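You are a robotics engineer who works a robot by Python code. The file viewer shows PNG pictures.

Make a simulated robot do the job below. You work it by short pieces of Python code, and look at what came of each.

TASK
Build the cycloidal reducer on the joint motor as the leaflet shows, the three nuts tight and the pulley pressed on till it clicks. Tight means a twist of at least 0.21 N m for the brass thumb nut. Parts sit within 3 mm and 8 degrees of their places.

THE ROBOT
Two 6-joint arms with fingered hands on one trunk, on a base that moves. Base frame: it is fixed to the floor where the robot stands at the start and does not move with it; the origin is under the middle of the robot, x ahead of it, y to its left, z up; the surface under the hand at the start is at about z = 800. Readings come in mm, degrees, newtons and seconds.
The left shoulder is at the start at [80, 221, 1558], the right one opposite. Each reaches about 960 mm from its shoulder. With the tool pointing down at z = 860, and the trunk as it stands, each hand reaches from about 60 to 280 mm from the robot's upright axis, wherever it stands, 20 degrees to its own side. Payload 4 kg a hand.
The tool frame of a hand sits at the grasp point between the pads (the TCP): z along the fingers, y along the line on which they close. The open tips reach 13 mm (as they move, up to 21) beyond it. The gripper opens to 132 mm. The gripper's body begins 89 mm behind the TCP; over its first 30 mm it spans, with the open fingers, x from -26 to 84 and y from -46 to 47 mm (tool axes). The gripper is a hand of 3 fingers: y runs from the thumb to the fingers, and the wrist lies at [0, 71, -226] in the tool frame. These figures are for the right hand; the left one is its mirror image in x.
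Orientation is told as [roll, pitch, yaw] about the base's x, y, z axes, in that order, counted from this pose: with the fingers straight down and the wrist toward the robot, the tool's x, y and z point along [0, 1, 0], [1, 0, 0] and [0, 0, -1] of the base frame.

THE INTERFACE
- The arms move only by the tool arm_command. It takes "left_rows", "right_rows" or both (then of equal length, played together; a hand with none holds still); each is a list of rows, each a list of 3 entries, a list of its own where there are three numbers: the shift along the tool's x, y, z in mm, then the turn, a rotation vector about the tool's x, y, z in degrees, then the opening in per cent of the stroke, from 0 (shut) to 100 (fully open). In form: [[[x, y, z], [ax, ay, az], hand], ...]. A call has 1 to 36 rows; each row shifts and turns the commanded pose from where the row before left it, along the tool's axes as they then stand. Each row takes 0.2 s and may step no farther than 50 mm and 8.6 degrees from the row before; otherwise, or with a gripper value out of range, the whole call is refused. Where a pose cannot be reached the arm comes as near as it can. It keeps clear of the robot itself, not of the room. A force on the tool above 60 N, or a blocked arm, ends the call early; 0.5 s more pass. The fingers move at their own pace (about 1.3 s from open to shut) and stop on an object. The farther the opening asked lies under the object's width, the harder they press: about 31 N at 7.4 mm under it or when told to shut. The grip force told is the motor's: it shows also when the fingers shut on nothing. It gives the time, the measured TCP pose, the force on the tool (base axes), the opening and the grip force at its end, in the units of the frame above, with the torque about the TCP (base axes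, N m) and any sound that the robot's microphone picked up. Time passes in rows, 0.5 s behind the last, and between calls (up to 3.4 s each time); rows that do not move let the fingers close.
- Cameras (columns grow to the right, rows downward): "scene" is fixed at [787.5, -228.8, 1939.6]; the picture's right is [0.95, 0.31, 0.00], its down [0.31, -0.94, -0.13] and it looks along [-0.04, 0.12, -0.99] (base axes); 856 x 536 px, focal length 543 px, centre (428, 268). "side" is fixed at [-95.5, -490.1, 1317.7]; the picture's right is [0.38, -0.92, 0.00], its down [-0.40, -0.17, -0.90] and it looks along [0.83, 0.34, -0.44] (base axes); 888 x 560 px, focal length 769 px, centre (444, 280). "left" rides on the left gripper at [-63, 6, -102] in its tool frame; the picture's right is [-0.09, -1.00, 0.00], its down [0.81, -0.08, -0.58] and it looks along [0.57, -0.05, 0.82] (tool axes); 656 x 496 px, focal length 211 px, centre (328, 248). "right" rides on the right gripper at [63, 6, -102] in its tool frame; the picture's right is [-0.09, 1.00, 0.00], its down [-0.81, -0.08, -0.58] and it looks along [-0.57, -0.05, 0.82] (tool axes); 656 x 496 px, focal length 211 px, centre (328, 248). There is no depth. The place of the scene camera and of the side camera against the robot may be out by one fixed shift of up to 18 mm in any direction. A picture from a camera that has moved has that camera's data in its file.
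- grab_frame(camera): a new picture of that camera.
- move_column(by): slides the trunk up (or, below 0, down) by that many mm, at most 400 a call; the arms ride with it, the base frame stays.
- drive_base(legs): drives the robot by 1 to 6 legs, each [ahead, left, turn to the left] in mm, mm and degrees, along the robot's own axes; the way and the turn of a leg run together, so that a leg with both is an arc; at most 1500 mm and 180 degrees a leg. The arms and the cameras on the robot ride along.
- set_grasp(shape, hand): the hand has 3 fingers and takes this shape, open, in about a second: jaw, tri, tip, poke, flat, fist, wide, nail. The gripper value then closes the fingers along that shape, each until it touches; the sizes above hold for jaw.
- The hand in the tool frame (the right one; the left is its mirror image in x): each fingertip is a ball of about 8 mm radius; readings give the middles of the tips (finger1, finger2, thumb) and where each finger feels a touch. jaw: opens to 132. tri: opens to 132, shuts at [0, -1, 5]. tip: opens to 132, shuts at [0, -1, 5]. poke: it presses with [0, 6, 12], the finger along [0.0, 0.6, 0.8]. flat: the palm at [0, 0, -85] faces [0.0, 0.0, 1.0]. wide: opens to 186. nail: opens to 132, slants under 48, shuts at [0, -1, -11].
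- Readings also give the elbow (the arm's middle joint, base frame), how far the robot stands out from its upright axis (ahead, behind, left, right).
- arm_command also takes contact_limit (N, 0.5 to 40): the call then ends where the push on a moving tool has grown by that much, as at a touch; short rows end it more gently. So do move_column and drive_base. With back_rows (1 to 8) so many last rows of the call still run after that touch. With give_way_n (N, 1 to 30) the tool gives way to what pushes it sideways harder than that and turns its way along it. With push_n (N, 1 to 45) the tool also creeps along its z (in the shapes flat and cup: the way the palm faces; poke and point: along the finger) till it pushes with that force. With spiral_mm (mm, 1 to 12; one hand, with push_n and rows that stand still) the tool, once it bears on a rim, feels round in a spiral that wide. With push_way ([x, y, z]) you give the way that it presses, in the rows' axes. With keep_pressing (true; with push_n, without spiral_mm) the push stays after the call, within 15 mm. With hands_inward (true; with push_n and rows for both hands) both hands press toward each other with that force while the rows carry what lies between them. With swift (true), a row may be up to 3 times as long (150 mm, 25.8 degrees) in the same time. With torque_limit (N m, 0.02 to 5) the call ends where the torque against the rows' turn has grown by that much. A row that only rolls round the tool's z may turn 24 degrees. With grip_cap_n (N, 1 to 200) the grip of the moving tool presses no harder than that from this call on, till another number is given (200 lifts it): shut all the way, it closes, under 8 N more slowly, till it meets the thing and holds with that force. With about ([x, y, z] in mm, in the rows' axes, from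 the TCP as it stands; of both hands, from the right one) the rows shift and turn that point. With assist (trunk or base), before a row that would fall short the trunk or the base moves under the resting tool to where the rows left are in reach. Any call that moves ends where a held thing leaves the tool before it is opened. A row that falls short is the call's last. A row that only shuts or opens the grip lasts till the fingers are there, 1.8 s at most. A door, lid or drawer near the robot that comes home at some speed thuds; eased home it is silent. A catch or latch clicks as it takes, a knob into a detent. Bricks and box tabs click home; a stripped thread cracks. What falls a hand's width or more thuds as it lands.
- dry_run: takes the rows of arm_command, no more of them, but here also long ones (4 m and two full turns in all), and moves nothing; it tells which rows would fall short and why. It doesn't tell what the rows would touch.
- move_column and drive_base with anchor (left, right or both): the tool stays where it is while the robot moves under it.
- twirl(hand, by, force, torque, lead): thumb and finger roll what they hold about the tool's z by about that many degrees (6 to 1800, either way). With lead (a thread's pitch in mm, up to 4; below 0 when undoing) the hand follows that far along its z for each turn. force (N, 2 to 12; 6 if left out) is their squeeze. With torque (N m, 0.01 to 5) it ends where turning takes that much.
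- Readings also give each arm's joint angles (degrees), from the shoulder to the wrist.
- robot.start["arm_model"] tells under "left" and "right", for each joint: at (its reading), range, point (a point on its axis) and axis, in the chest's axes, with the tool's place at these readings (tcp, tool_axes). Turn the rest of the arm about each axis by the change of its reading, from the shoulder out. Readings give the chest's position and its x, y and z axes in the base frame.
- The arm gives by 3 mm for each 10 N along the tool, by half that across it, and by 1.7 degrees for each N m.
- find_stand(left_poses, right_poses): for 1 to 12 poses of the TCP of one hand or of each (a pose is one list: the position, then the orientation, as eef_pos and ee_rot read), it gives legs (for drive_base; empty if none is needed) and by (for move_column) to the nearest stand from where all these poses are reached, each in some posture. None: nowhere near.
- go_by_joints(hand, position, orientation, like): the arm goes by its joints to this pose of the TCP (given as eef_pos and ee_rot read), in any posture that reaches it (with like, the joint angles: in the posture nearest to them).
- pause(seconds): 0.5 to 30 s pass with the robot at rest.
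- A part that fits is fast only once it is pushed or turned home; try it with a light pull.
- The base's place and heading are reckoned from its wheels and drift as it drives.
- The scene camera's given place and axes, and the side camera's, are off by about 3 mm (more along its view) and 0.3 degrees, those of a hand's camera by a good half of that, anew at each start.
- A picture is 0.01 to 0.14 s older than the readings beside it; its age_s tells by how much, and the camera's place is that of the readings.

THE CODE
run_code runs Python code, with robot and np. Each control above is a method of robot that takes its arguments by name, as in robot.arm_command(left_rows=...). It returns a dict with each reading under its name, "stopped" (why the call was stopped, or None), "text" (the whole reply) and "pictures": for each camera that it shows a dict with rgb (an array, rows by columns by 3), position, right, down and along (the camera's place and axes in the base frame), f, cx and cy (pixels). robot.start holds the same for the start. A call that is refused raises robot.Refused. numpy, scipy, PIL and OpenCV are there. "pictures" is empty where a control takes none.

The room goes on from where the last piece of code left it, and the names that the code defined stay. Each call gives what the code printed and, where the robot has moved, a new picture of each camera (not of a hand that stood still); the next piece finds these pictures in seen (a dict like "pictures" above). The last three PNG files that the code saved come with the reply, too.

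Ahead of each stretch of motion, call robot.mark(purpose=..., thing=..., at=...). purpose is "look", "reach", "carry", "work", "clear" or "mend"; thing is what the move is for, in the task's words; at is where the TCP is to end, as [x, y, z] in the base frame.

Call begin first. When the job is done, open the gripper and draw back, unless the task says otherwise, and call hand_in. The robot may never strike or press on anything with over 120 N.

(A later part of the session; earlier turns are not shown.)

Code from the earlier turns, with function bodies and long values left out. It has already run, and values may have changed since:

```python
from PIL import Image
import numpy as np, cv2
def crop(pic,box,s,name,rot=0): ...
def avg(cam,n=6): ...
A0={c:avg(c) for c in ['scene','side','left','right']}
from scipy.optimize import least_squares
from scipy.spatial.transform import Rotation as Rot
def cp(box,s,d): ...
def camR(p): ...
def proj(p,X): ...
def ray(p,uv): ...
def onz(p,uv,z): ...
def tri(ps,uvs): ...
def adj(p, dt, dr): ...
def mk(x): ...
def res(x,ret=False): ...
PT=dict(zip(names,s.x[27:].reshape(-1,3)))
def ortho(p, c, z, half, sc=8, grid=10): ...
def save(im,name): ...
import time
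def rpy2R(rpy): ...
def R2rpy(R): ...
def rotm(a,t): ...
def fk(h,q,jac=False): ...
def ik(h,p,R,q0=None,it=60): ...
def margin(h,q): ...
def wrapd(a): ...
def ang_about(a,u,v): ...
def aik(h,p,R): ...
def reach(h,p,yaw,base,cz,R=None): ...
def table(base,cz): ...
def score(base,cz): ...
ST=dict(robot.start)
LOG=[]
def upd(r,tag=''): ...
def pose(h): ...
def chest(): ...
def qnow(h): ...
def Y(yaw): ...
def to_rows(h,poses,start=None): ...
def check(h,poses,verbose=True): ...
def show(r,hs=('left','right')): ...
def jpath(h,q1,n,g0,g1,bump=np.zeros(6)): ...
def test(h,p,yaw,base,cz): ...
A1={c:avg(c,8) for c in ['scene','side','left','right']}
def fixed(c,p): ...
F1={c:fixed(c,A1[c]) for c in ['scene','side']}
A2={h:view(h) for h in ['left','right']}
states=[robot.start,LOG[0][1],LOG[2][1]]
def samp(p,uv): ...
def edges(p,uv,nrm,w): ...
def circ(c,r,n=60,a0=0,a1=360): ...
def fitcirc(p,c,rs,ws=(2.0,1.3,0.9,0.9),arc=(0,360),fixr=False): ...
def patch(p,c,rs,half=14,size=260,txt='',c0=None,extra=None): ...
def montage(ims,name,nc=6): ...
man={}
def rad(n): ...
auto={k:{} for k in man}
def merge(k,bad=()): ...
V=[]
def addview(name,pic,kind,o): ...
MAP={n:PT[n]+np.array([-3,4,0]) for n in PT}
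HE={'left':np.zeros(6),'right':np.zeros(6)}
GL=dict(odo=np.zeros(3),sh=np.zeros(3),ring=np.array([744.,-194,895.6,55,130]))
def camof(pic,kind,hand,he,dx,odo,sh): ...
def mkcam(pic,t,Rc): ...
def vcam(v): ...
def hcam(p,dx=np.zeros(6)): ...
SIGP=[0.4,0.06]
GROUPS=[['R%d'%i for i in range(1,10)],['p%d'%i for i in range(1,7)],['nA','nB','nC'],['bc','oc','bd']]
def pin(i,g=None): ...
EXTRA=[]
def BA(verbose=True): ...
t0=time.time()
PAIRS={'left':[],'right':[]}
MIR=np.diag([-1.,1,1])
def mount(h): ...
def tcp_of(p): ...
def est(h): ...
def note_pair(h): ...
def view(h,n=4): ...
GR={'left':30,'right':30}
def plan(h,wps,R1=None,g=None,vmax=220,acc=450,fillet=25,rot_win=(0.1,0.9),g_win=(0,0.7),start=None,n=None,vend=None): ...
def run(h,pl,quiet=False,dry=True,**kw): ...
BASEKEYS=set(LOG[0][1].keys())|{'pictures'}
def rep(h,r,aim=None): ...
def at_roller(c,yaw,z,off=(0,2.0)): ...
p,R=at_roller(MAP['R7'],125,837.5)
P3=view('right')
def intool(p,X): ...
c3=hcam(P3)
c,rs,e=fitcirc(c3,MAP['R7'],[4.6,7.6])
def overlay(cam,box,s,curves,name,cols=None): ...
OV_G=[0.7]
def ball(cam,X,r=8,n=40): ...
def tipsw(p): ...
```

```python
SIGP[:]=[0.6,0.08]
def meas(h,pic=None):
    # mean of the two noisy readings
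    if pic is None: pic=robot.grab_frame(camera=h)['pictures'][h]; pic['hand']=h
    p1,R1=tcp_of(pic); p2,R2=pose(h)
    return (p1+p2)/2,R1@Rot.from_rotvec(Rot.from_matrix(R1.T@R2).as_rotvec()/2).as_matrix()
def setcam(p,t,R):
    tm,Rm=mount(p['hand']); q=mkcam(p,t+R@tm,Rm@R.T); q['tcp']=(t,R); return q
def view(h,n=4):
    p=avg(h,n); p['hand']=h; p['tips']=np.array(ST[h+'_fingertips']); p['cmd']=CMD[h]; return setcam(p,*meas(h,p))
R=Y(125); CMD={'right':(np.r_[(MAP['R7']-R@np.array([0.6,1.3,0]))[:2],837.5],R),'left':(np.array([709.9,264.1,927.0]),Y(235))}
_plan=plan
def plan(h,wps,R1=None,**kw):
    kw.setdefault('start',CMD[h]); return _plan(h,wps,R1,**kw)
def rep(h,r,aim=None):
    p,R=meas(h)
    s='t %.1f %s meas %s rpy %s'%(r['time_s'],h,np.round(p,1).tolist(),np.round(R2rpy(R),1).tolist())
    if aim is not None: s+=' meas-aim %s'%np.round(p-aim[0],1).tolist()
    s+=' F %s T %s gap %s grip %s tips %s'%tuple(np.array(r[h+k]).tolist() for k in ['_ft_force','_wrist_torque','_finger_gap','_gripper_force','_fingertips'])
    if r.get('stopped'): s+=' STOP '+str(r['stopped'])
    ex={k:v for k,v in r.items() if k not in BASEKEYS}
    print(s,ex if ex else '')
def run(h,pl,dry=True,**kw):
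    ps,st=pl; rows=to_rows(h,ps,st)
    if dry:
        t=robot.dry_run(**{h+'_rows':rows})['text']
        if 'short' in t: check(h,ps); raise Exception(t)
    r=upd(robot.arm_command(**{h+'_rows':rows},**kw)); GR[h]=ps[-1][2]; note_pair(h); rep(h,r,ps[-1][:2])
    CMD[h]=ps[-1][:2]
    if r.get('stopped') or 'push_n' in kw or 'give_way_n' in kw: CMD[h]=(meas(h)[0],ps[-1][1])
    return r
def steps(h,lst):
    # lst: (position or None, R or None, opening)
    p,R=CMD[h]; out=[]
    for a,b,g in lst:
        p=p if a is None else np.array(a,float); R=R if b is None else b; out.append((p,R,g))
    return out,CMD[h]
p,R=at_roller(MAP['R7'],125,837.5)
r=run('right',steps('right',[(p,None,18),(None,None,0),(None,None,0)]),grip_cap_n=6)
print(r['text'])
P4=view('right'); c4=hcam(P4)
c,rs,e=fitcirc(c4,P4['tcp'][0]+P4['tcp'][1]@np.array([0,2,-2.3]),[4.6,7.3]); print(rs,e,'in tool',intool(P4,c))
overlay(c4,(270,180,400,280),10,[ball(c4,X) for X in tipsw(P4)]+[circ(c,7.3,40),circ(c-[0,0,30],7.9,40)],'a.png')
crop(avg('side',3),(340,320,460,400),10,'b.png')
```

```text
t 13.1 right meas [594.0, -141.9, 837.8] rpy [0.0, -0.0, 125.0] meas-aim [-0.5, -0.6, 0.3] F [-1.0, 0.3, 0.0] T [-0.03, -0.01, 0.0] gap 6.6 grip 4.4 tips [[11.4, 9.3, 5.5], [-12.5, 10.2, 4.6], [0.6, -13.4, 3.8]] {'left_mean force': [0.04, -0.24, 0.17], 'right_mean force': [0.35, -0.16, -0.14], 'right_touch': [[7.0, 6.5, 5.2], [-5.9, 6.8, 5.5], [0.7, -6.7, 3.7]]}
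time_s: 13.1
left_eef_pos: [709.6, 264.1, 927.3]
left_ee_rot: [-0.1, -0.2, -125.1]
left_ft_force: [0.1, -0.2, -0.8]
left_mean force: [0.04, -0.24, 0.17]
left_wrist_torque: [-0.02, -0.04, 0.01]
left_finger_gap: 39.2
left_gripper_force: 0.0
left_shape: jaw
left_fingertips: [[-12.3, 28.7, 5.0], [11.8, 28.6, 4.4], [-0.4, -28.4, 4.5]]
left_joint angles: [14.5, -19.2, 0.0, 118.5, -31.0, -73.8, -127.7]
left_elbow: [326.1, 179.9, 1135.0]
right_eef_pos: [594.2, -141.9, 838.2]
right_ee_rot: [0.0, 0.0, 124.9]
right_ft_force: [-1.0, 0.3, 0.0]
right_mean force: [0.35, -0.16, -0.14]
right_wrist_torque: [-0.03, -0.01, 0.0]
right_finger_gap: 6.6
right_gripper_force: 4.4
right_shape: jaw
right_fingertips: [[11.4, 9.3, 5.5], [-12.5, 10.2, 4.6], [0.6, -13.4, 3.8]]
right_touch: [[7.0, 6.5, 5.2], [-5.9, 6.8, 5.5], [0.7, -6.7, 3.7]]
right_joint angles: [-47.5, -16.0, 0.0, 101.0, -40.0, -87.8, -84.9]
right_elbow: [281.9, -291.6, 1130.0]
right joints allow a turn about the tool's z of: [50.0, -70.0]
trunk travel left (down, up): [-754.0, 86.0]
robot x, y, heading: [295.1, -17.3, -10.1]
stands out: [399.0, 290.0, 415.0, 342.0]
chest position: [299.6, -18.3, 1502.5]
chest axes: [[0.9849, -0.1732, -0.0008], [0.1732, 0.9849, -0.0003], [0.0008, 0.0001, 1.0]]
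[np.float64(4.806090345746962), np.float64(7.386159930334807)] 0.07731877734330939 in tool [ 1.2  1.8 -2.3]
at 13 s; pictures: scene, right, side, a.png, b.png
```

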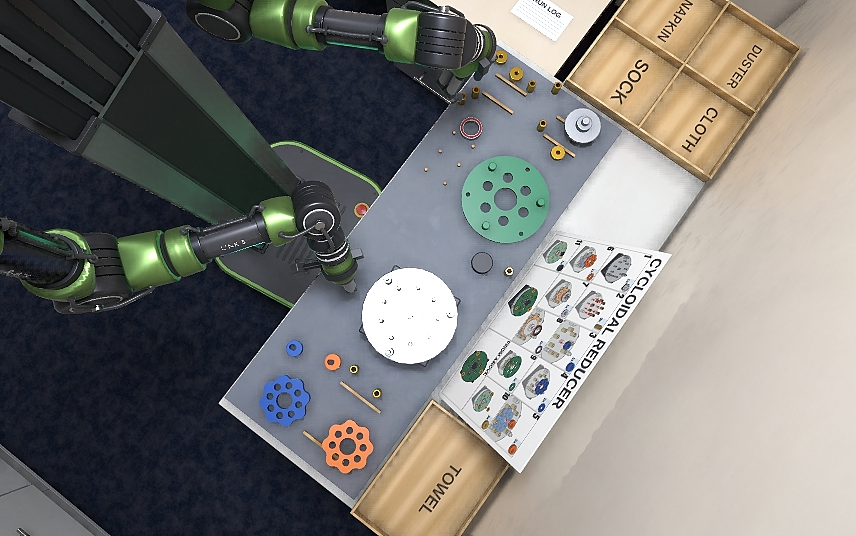

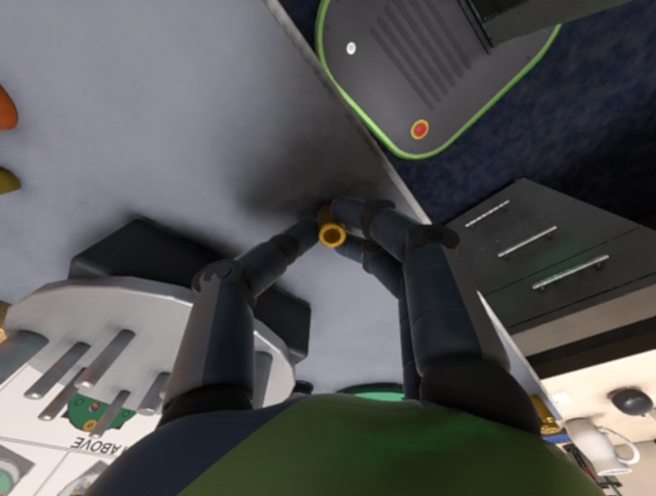

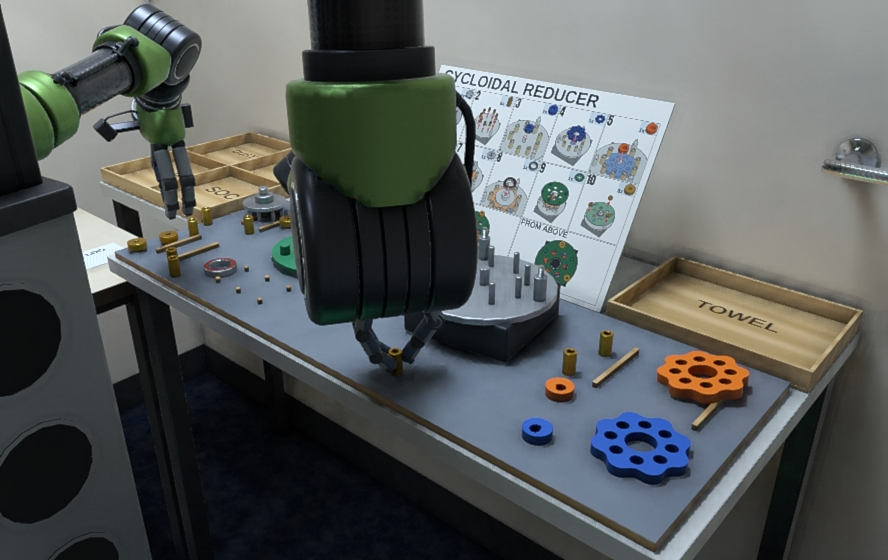

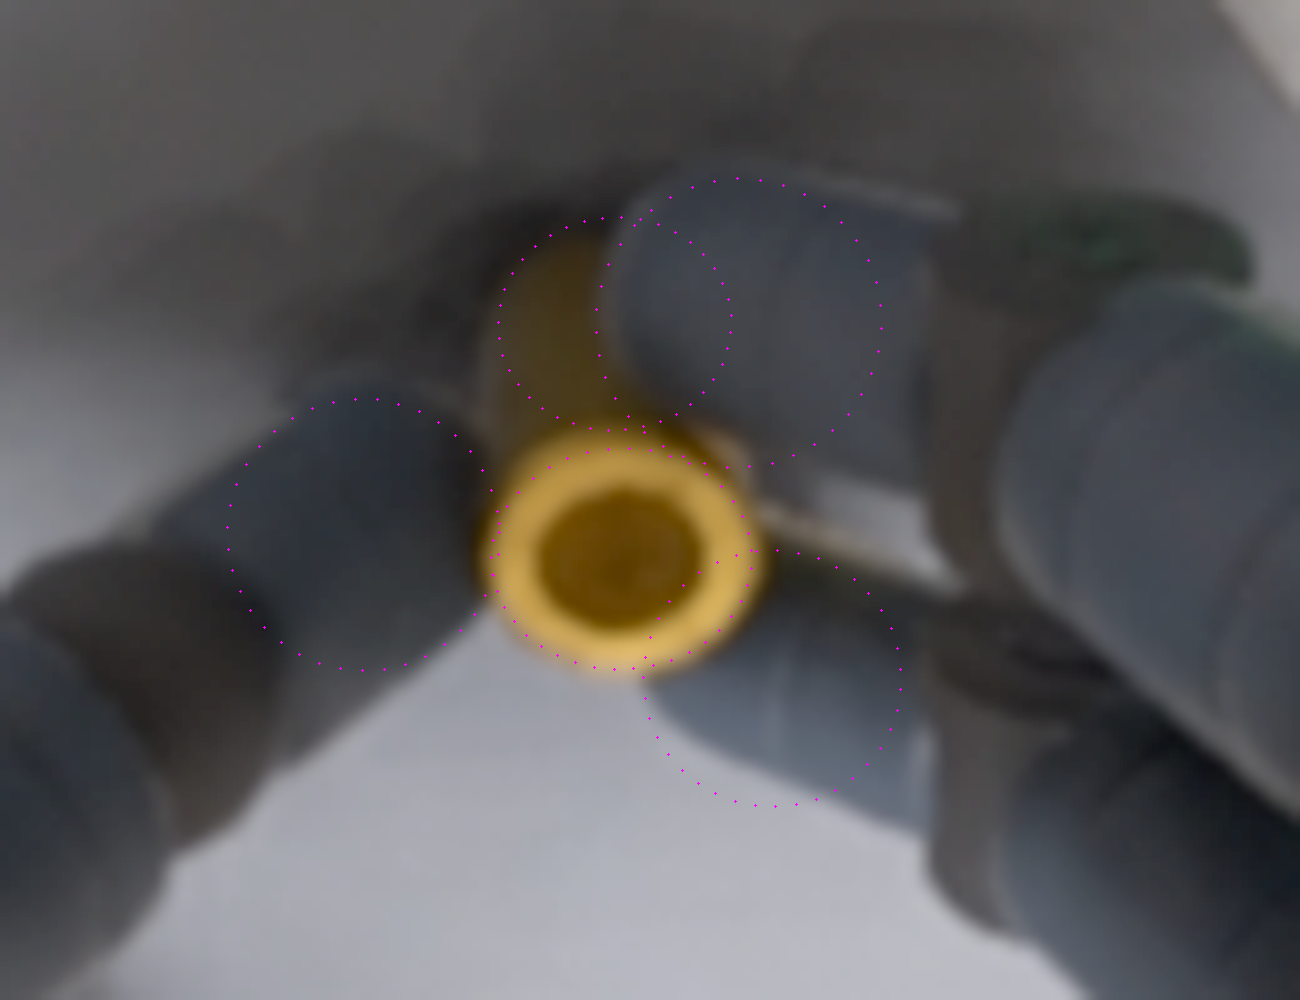

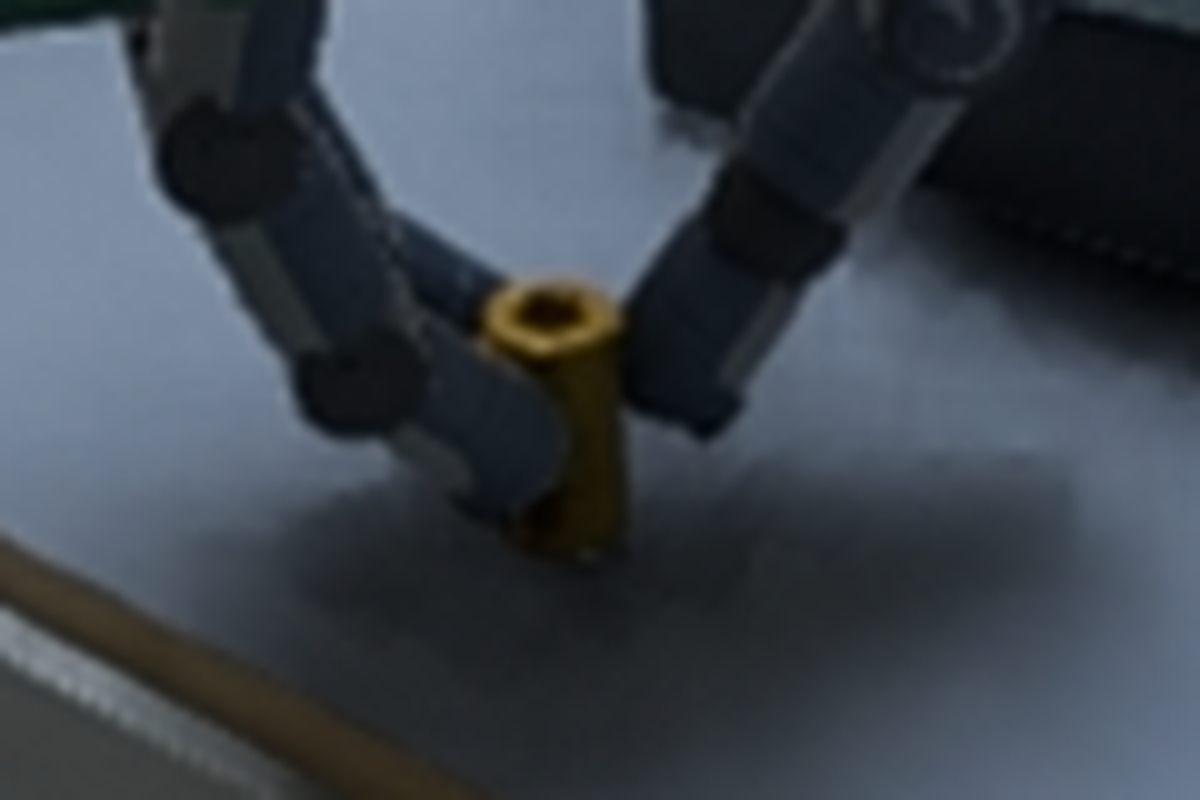

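```python
ZP=868.0; ZM=809.8
def stud(i,g=None):
    g=GL['ring'] if g is None else g; a=np.radians(g[4]+STUD[0]-120*i); return np.array([g[0]+STUD[1]*np.cos(a),g[1]+STUD[1]*np.sin(a),STUD[2]])
STUD=[9.0,80.0,900.0,915.5]
DONE=set()
def obstacles(done=None):
    done=DONE if done is None else done; o=[]
    for i in range(9): o.append((pin(i)[:2],8 if i in done else 3.8,ZP,898 if i in done else 896,'q%d'%i))
    for i in range(3): o+= [(stud(i)[:2],8,ZP,STUD[2],'s%d'%i),(stud(i)[:2],4,STUD[2],STUD[3],'t%d'%i)]
    o.append((GL['ring'][:2],6.5,ZP,890,'shaft')); return o
def finger_pts(yf,yt,n=7):
    out=[]
    for tip,s_,segs in [((12,yf,5.3),1,[(17.5,9.7),(15,31)]),((-12,yf,5.3),1,[(17.5,9.7),(15,31)]),((0,yt,4),-1,[(11,19.3),(20.5,28)])]:
        a=np.array(tip,float)
        for dy,dz in segs:
            b=a+[0,s_*dy,-dz]; out+=list(np.linspace(a,b,n)); a=b
    return np.array(out)
def clear(p,R,yf,yt,obs_,skip=(),rf=8.7):
    X=p+finger_pts(yf,yt)@R.T; best=(99,'')
    for c,r,z0,z1,nm in obs_:
        if nm in skip: continue
        dr=np.maximum(np.linalg.norm(X[:,:2]-c,axis=1)-r,0); dz=np.maximum(X[:,2]-z1,0)
        d=np.hypot(dr,dz).min()-rf
        if d<best[0]: best=(d,nm)
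    return best
def mg(h,p,R):
    c,M=chest(); s=aik(h,M.T@(np.array(p)-c),M.T@R); return margin(h,s[0]) if s else -9
for h,ys in [('right',range(90,171,10)),('left',range(150,241,10))]:
    print(h,list(ys))
    for i in range(9):
        row=[]
        for y in ys:
            p,R=at_roller(pin(i),y,0); zz=None
            for z in np.arange(895.7,920,1):
                p[2]=z
                if clear(p,R,16,-18,obstacles(set(range(9))),['q%d'%i])[0]>1.5: zz=z-895.7; break
            row.append('%3d%s'%(zz,' ' if min(mg(h,p,R),mg(h,p+[0,0,50],R))>3 else '*'))
        print(i,''.join(row))
```

```text
right [90, 100, 110, 120, 130, 140, 150, 160, 170]
Traceback (most recent call last):
  File "code22", line 38, in <module>
    row.append('%3d%s'%(zz,' ' if min(mg(h,p,R),mg(h,p+[0,0,50],R))>3 else '*'))
               ~~~~~~~^~~~~~~~~~~~~~~~~~~~~~~~~~~~~~~~~~~~~~~~~~~~~~~~~~~~~~~~~
TypeError: %d format: a real number is required, not NoneType
at 13 s; pictures: none, as the robot has not moved
```

```python
def relz(i,y,done,m=1.5):
    p,R=at_roller(pin(i),y,0)
    for z in np.arange(895.7,940,1):
        p[2]=z
        if clear(p,R,16,-18,obstacles(done),['q%d'%i])[0]>m: return z-895.7,p,R
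for h,ys in [('right',range(90,171,10)),('left',range(150,251,10))]:
    print(h,' '.join('%3d'%y for y in ys))
    for i in range(9):
        row=[]
        for y in ys:
            zz,p,R=relz(i,y,set(range(9)))
            row.append('%3d%s'%(zz,' ' if min(mg(h,p,R),mg(h,p+[0,0,50],R))>3 else '*'))
        print(i,'  ',''.join(row))
```

```text
right  90 100 110 120 130 140 150 160 170
0     29* 33* 34  35  34  32  30  28  31 
1      0*  0   0   0   0   5   9  12  13 
2      0   5   9  12  13  12  11  11  11 
3     34  32  17   7  11  12  13  12   9 
4     11  12  13  12   9   0   0   0   9 
5      9   0   0   0   9  12  13  12  11 
6     34  34  33  31  16   7  11  12  13 
7     11   7  11  12  13  12   9   4   0 
8     21* 12  23  24  22   6   0   0   0 
left 150 160 170 180 190 200 210 220 230 240 250
0     30  28  31  33  34  35  34  32  17   7* 11*
1      9  12  13  12  11   7  11  12  13  12*  9*
2     11  11  11  12  13  12   9   0   0   0   9*
3     13  12   9  14  29  33  34  34  33  31  16*
4      0   0   9  12  13  12  11   7  11  12  13 
5     13  12  11   9  23  24  21  12  23  24  22*
6     11  12  13  12   9  16  29  33  34  35* 34*
7      9   4   0   0   0   0   0   0   0   0*  0*
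8      0   0   0   0   0   0   0   5   9  12* 13*
at 13 s; pictures: none, as the robot has not moved
```

```python
p0=CMD['right'][0]; p,R=at_roller(pin(3),120,929,off=(0.5,1.0))
robot.mark(purpose='carry',thing='brass roller',at=[float(p[0]),float(p[1]),903.0])
r=run('right',plan('right',[np.r_[p0[:2],958],np.r_[p[:2],958],p],R,fillet=[50,22]),grip_cap_n=10)
P5=view('right'); c5=hcam(P5)
cur=[circ(pin(i),3.8,14) for i in range(9)]+[circ(pin(i)-[0,0,28],3.8,14) for i in range(9)]+[circ(stud(i),8,24) for i in range(3)]+[circ(stud(i)+[0,0,15.5],4,14) for i in range(3)]+[circ(np.r_[stud(i)[:2],ZP],8,24) for i in range(3)]
overlay(c5,(170,20,490,290),5,cur,'a.png')
overlay(c5,(270,180,400,280),10,[],'b.png')
```

```text
t 16.5 right meas [800.0, -186.4, 928.1] rpy [-0.0, 0.2, 119.7] meas-aim [0.6, -2.2, -0.9] F [1.1, -0.5, -0.5] T [0.0, 0.02, -0.01] gap 6.1 grip 9.7 tips [[12.1, 9.9, 5.4], [-11.4, 8.8, 5.0], [0.4, -12.4, 3.4]] {'right_touch': [[7.4, 6.2, 4.8], [-5.6, 6.3, 4.9], [2.0, -5.2, 4.0]]}
at 17 s; pictures: scene, right, side, a.png, b.png
```

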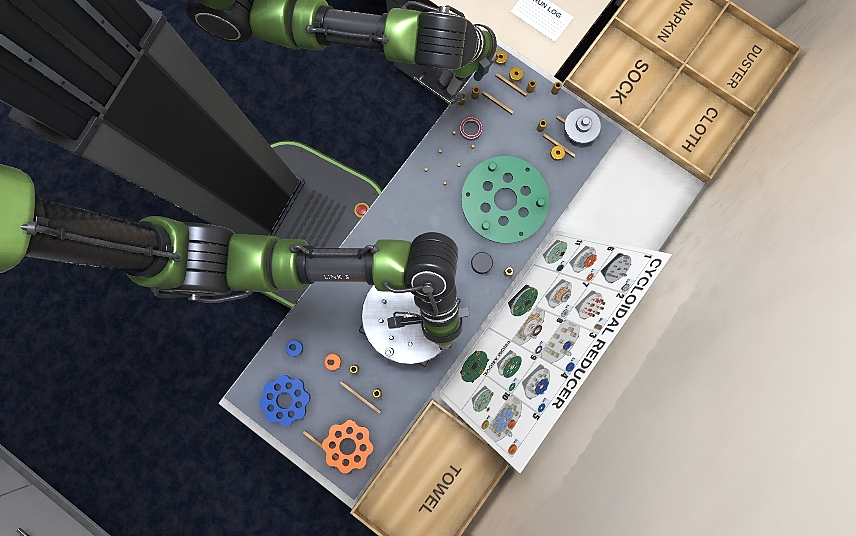

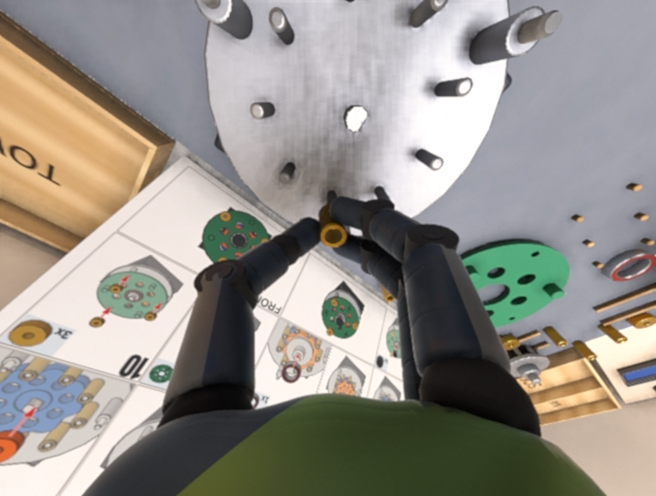

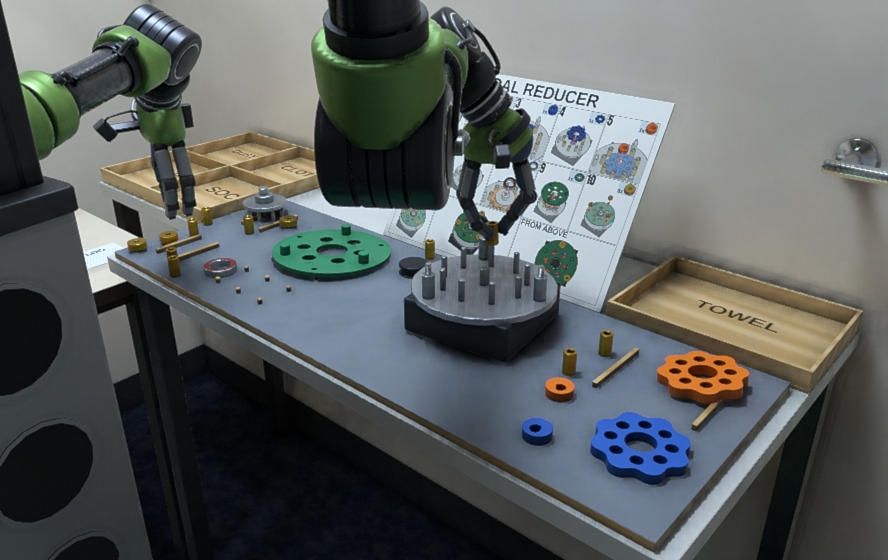

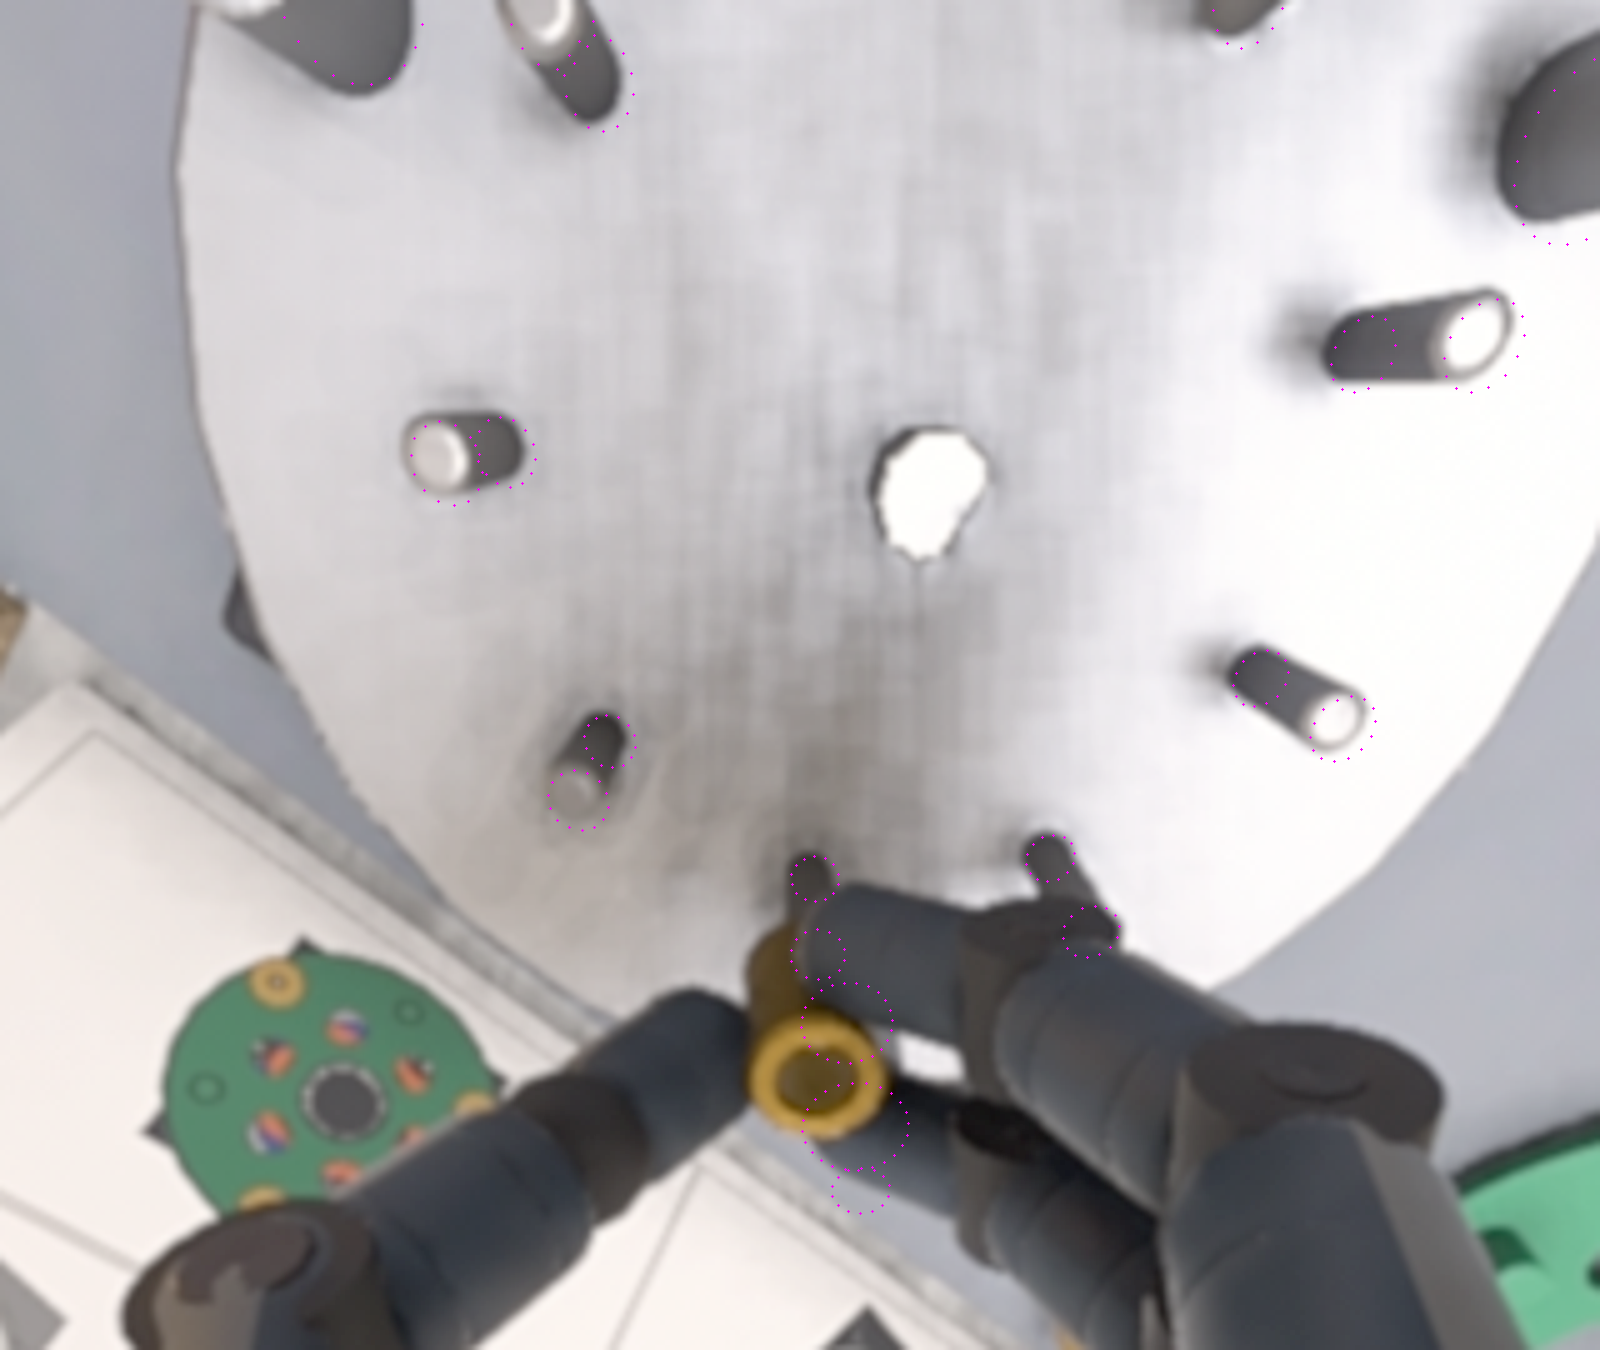

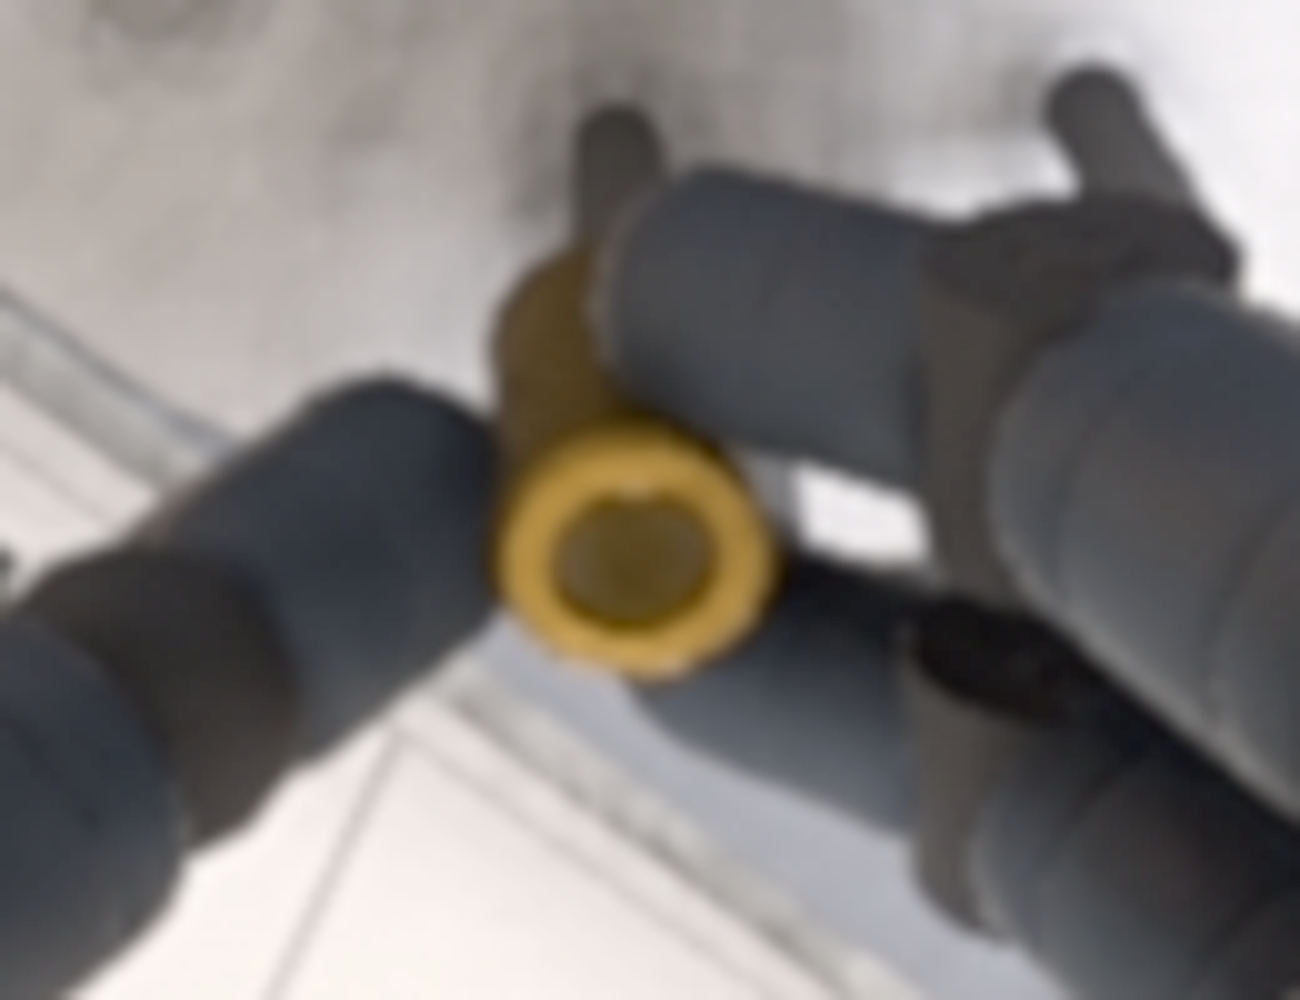

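```python
def cyl(cp_,b,t,r,parts='sbt',ns=8,na=10,rt=None):
    # outline samples (points, tangents) of a cylinder from base b to top t, as seen from cp_
    b=np.asarray(b,float); t=np.asarray(t,float); a=t-b; L=np.linalg.norm(a); a=a/L
    v=cp_-b; v=v-a*(v@a); d=np.linalg.norm(v); u=v/d; w=np.cross(a,u); al=np.arccos(min(r/d,0.9)); X=[];T=[]
    def pt(c,ang,rr): return c+rr*(np.cos(ang)[:,None]*u+np.sin(ang)[:,None]*w), -np.sin(ang)[:,None]*u+np.cos(ang)[:,None]*w
    if 's' in parts:
        for sg in (1,-1):
            s=np.linspace(0.08,0.92,ns)[:,None]; X.append(b+a*L*s+r*(np.cos(al)*u+sg*np.sin(al)*w)); T.append(np.tile(a,(ns,1)))
    if 'b' in parts: x,tt=pt(b,np.linspace(-al,al,na),r); X.append(x);T.append(tt)
    if 't' in parts: x,tt=pt(t,np.linspace(al,2*np.pi-al,na),r); X.append(x);T.append(tt)
    if 'T' in parts: x,tt=pt(t,np.linspace(0,2*np.pi,2*na,endpoint=False),rt or r); X.append(x);T.append(tt)
    return np.vstack(X),np.vstack(T)
def cat(l): return np.vstack([a for a,b in l]),np.vstack([b for a,b in l])
def handmask(p,held=None,grow=2.5):
    cam=hcam(p); t,R=p['tcp']; m=np.zeros(p['rgb'].shape[:2],np.uint8); tips=p['tips']
    def blob(X,r):
        Xw=t+R@np.array(X); cv2.fillConvexPoly(m,proj(cam,ball(cam,Xw,r,16)).astype(np.int32),1)
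    for k in range(3):
        s_=1 if k<2 else -1; y=abs(tips[k][1]); tip=np.array([np.sign(tips[k][0])*12 if k<2 else 0,tips[k][1],5.])
        f_=np.clip((y-25)/50,0,1)
        segs=[(17.5,9.7),(15,31),(3,40)] if k<2 else [(11,19.3),(20.5,28),(0,40)]
        segs2=[(3,19),(-4,33),(-25,40)] if k<2 else [(0,22),(0,35),(-25,40)]
        a=tip
        for j,(sa,sb) in enumerate(zip(segs,segs2)):
            dy,dz=np.array(sa)*(1-f_)+np.array(sb)*f_; b=a+[0,s_*dy,-dz]
            for X in np.linspace(a,b,8): blob(X,8+grow+(0.5,3,6)[j])
            a=b
    m[385:]=1
    for X,r in (held or []): blob(X,r)
    return m
def occl(cp_,X,cyls):
    # is the way from X to the camera blocked by an upright cylinder?
    D=cp_-X; L=np.linalg.norm(D,axis=1,keepdims=True); D=D/L; out=np.zeros(len(X),bool)
    for c,r,z0,z1,*_ in cyls:
        own=(np.linalg.norm(X[:,:2]-c,axis=1)<r+1.5)&(X[:,2]>z0-1.5)&(X[:,2]<z1+1.5)
        ta=np.maximum((z0-X[:,2])/D[:,2],0); tb=(z1+1.5-X[:,2])/D[:,2]
        d2=D[:,:2]; tc=np.clip(((c-X[:,:2])*d2).sum(1)/(d2**2).sum(1),ta,np.maximum(ta,tb))
        out|=(np.linalg.norm(X[:,:2]+d2*tc[:,None]-c,axis=1)<r+1.5)&(tb>ta)&~own
    return out
def efit(items,x0,sig,ws=(3,2,1.2,0.9),pri=None,gmin=8,dbg=None):
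    # items: list of (pic, fn(x)->(cam,X,T), vis(cam,X,uv)->bool)
    x=np.array(x0,float); xp=x.copy() if pri is None else np.array(pri,float); sig=np.array(sig,float)
    for w in ws:
        obs_=[]
        for pic,fn,vis in items:
            cam,X,T=fn(x); uv=proj(cam,X); tg_=proj(cam,X+0.05*T)-uv; n=np.stack([tg_[:,1],-tg_[:,0]],-1); n/=np.linalg.norm(n,axis=1)[:,None]+1e-12
            H_,W_=pic['rgb'].shape[:2]; ok=(uv[:,0]>3)&(uv[:,0]<W_-3)&(uv[:,1]>3)&(uv[:,1]<H_-3)&((X-cam['position'])@camR(cam)[2]>10)
            if vis is not None: ok&=vis(cam,X,np.clip(uv,0,[W_-1,H_-1]))
            idx=np.where(ok)[0]; d,g=edges(pic,uv[idx],n[idx],w) if len(idx) else (np.zeros(0),np.zeros(0)); k=g>gmin; idx,d,g=idx[k],d[k],g[k]
            obs_.append((idx,n[idx],uv[idx]+n[idx]*d[:,None],np.minimum(g/35,1)))
        def f(x):
            out=[]
            for (pic,fn,vis),(idx,n,m,g) in zip(items,obs_):
                cam,X,T=fn(x); out.append(((proj(cam,X[idx])-m)*n).sum(1))
            return np.concatenate(out)
        g=np.concatenate([o[3] for o in obs_]); e0=f(x); J=np.stack([(f(x+np.eye(len(x))[i]*0.02)-e0)/0.02 for i in range(len(x))],1); dx=np.zeros(len(x))
        for it in range(10):
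            e=e0+J@dx; ww=g/(1+(e/(0.3*w if it>1 else w))**2)/0.45**2
            Hh=J.T@(J*ww[:,None])+np.diag(1/sig**2); dx=-np.linalg.solve(Hh,J.T@(ww*e0)+(x-xp)/sig**2)
        x=x+dx
    if dbg is not None: dbg[:]=obs_
    return x,np.sqrt(np.diag(np.linalg.inv(Hh))),np.sqrt((ww*e**2).sum()/ww.sum()),len(e)
GEO=dict(rp=3.7,zp=868.0)
def motor_model(cp_,dr=(0,0),g=None,zp=None,st=None,done=None):
    done=DONE if done is None else done; zp=ZP if zp is None else zp; l=[]; st=STUD if st is None else st; g=GL['ring'] if g is None else g
    for i in range(9):
        c=pin(i,g)
        if i in done: l.append(cyl(cp_,np.r_[c[:2],zp],np.r_[c[:2],zp+29.6],7.9+dr[1],'sbt',6,12))
        else: l.append(cyl(cp_,np.r_[c[:2],zp],c-[0,0,0.6],3.7+dr[0],'sbt',8,8))
    for i in range(3):
        a=np.radians(g[4]+st[0]-120*i); c=np.array([g[0]+st[1]*np.cos(a),g[1]+st[1]*np.sin(a)])
        l.append(cyl(cp_,np.r_[c,zp],np.r_[c,st[2]],8+dr[0],'sb',8,12))
    return cat(l)
def visf(mask,cyls):
    def vis(cam,X,uv):
        ok=~occl(cam['position'],X,cyls)
        return ok if mask is None else ok&(mask[uv[:,1].astype(int),uv[:,0].astype(int)]==0)
    return vis
HELD_R=[((0,1.5,z),10.5) for z in (-2,8,18,27)]
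def dbgdraw(pic,obs_,box,s,name,fitted=None):
    im=Image.fromarray(pic['rgb']).crop(box); im=np.array(im.resize((int(im.width*s),int(im.height*s)),Image.BICUBIC)); im=(255*(im/255.)**0.75).astype(np.uint8)
    if fitted is not None:
        for uv in proj(fitted[0],fitted[1][obs_[0]]): cv2.circle(im,(int((uv[0]-box[0])*s),int((uv[1]-box[1])*s)),2,(255,0,255),-1)
    for uv in obs_[2]: cv2.circle(im,(int((uv[0]-box[0])*s),int((uv[1]-box[1])*s)),1,(0,255,0),-1)
    if name: save(im,name)
    return im
# joint fit of the motor's geometry in three views
m5=handmask(P5,HELD_R); R0v=[v for v in V if v['name']=='R0'][0]; sidev=[v for v in V if v['name']=='side'][0]
m0=np.zeros((496,656),np.uint8); m0[180:,430:545]=1
cR0=vcam(R0v); cS=vcam(sidev); cS['rgb']=A1['side']['rgb']
def geo(x):
    g=GL['ring']+np.r_[0,0,x[0],x[1],0]; return dict(g=g,zp=868+x[2],st=[9+x[3],80+x[4],900,915.5])
def fA(x): cam=hcam(P5,x[5:11]); return (cam,*motor_model(cam['position'],(x[11],0),**geo(x)))
def fB(x): cam=adj(cR0,x[12:15],x[15:18]); return (cam,*motor_model(cam['position'],(x[18],0),**geo(x)))
def fC(x): cam=adj(cS,x[19:22],np.zeros(3)); return (cam,*motor_model(cam['position'],(x[22],0),**geo(x)))
dbg=[]; ob=obstacles()
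x,sx,e,n=efit([(P5,fA,visf(m5,ob)),(A0['right'],fB,visf(m0,ob)),(A1['side'],fC,visf(None,ob))],np.zeros(23),[0.05,0.1,2,3,3]+[1.5]*3+[.1]*3+[.3]+[.5]*3+[.1]*3+[.3]+[1]*3+[.3],ws=(4,3,2,1.2,0.9),dbg=dbg)
print(np.round(x,2).tolist(),np.round(sx,2).tolist(),e,n)
dbgdraw(P5,dbg[0],(170,0,570,250),4,'a.png',fA(x)); dbgdraw(A0['right'],dbg[1],(400,0,656,240),5,'b.png',fB(x))
```

```text
[0.0, 0.02, -0.47, 0.92, -0.95, 0.42, 1.28, -0.28, 0.04, 0.08, -0.1, 0.05, -0.37, 0.25, -0.05, 0.1, -0.06, -0.1, 0.13, -0.25, 0.08, -0.3, -0.03] [0.05, 0.06, 0.12, 0.03, 0.09, 0.18, 0.2, 0.18, 0.07, 0.07, 0.02, 0.02, 0.21, 0.19, 0.26, 0.06, 0.06, 0.03, 0.02, 0.73, 0.26, 0.38, 0.04] 0.14584615136205234 803
at 17 s; pictures: a.png, b.png
```

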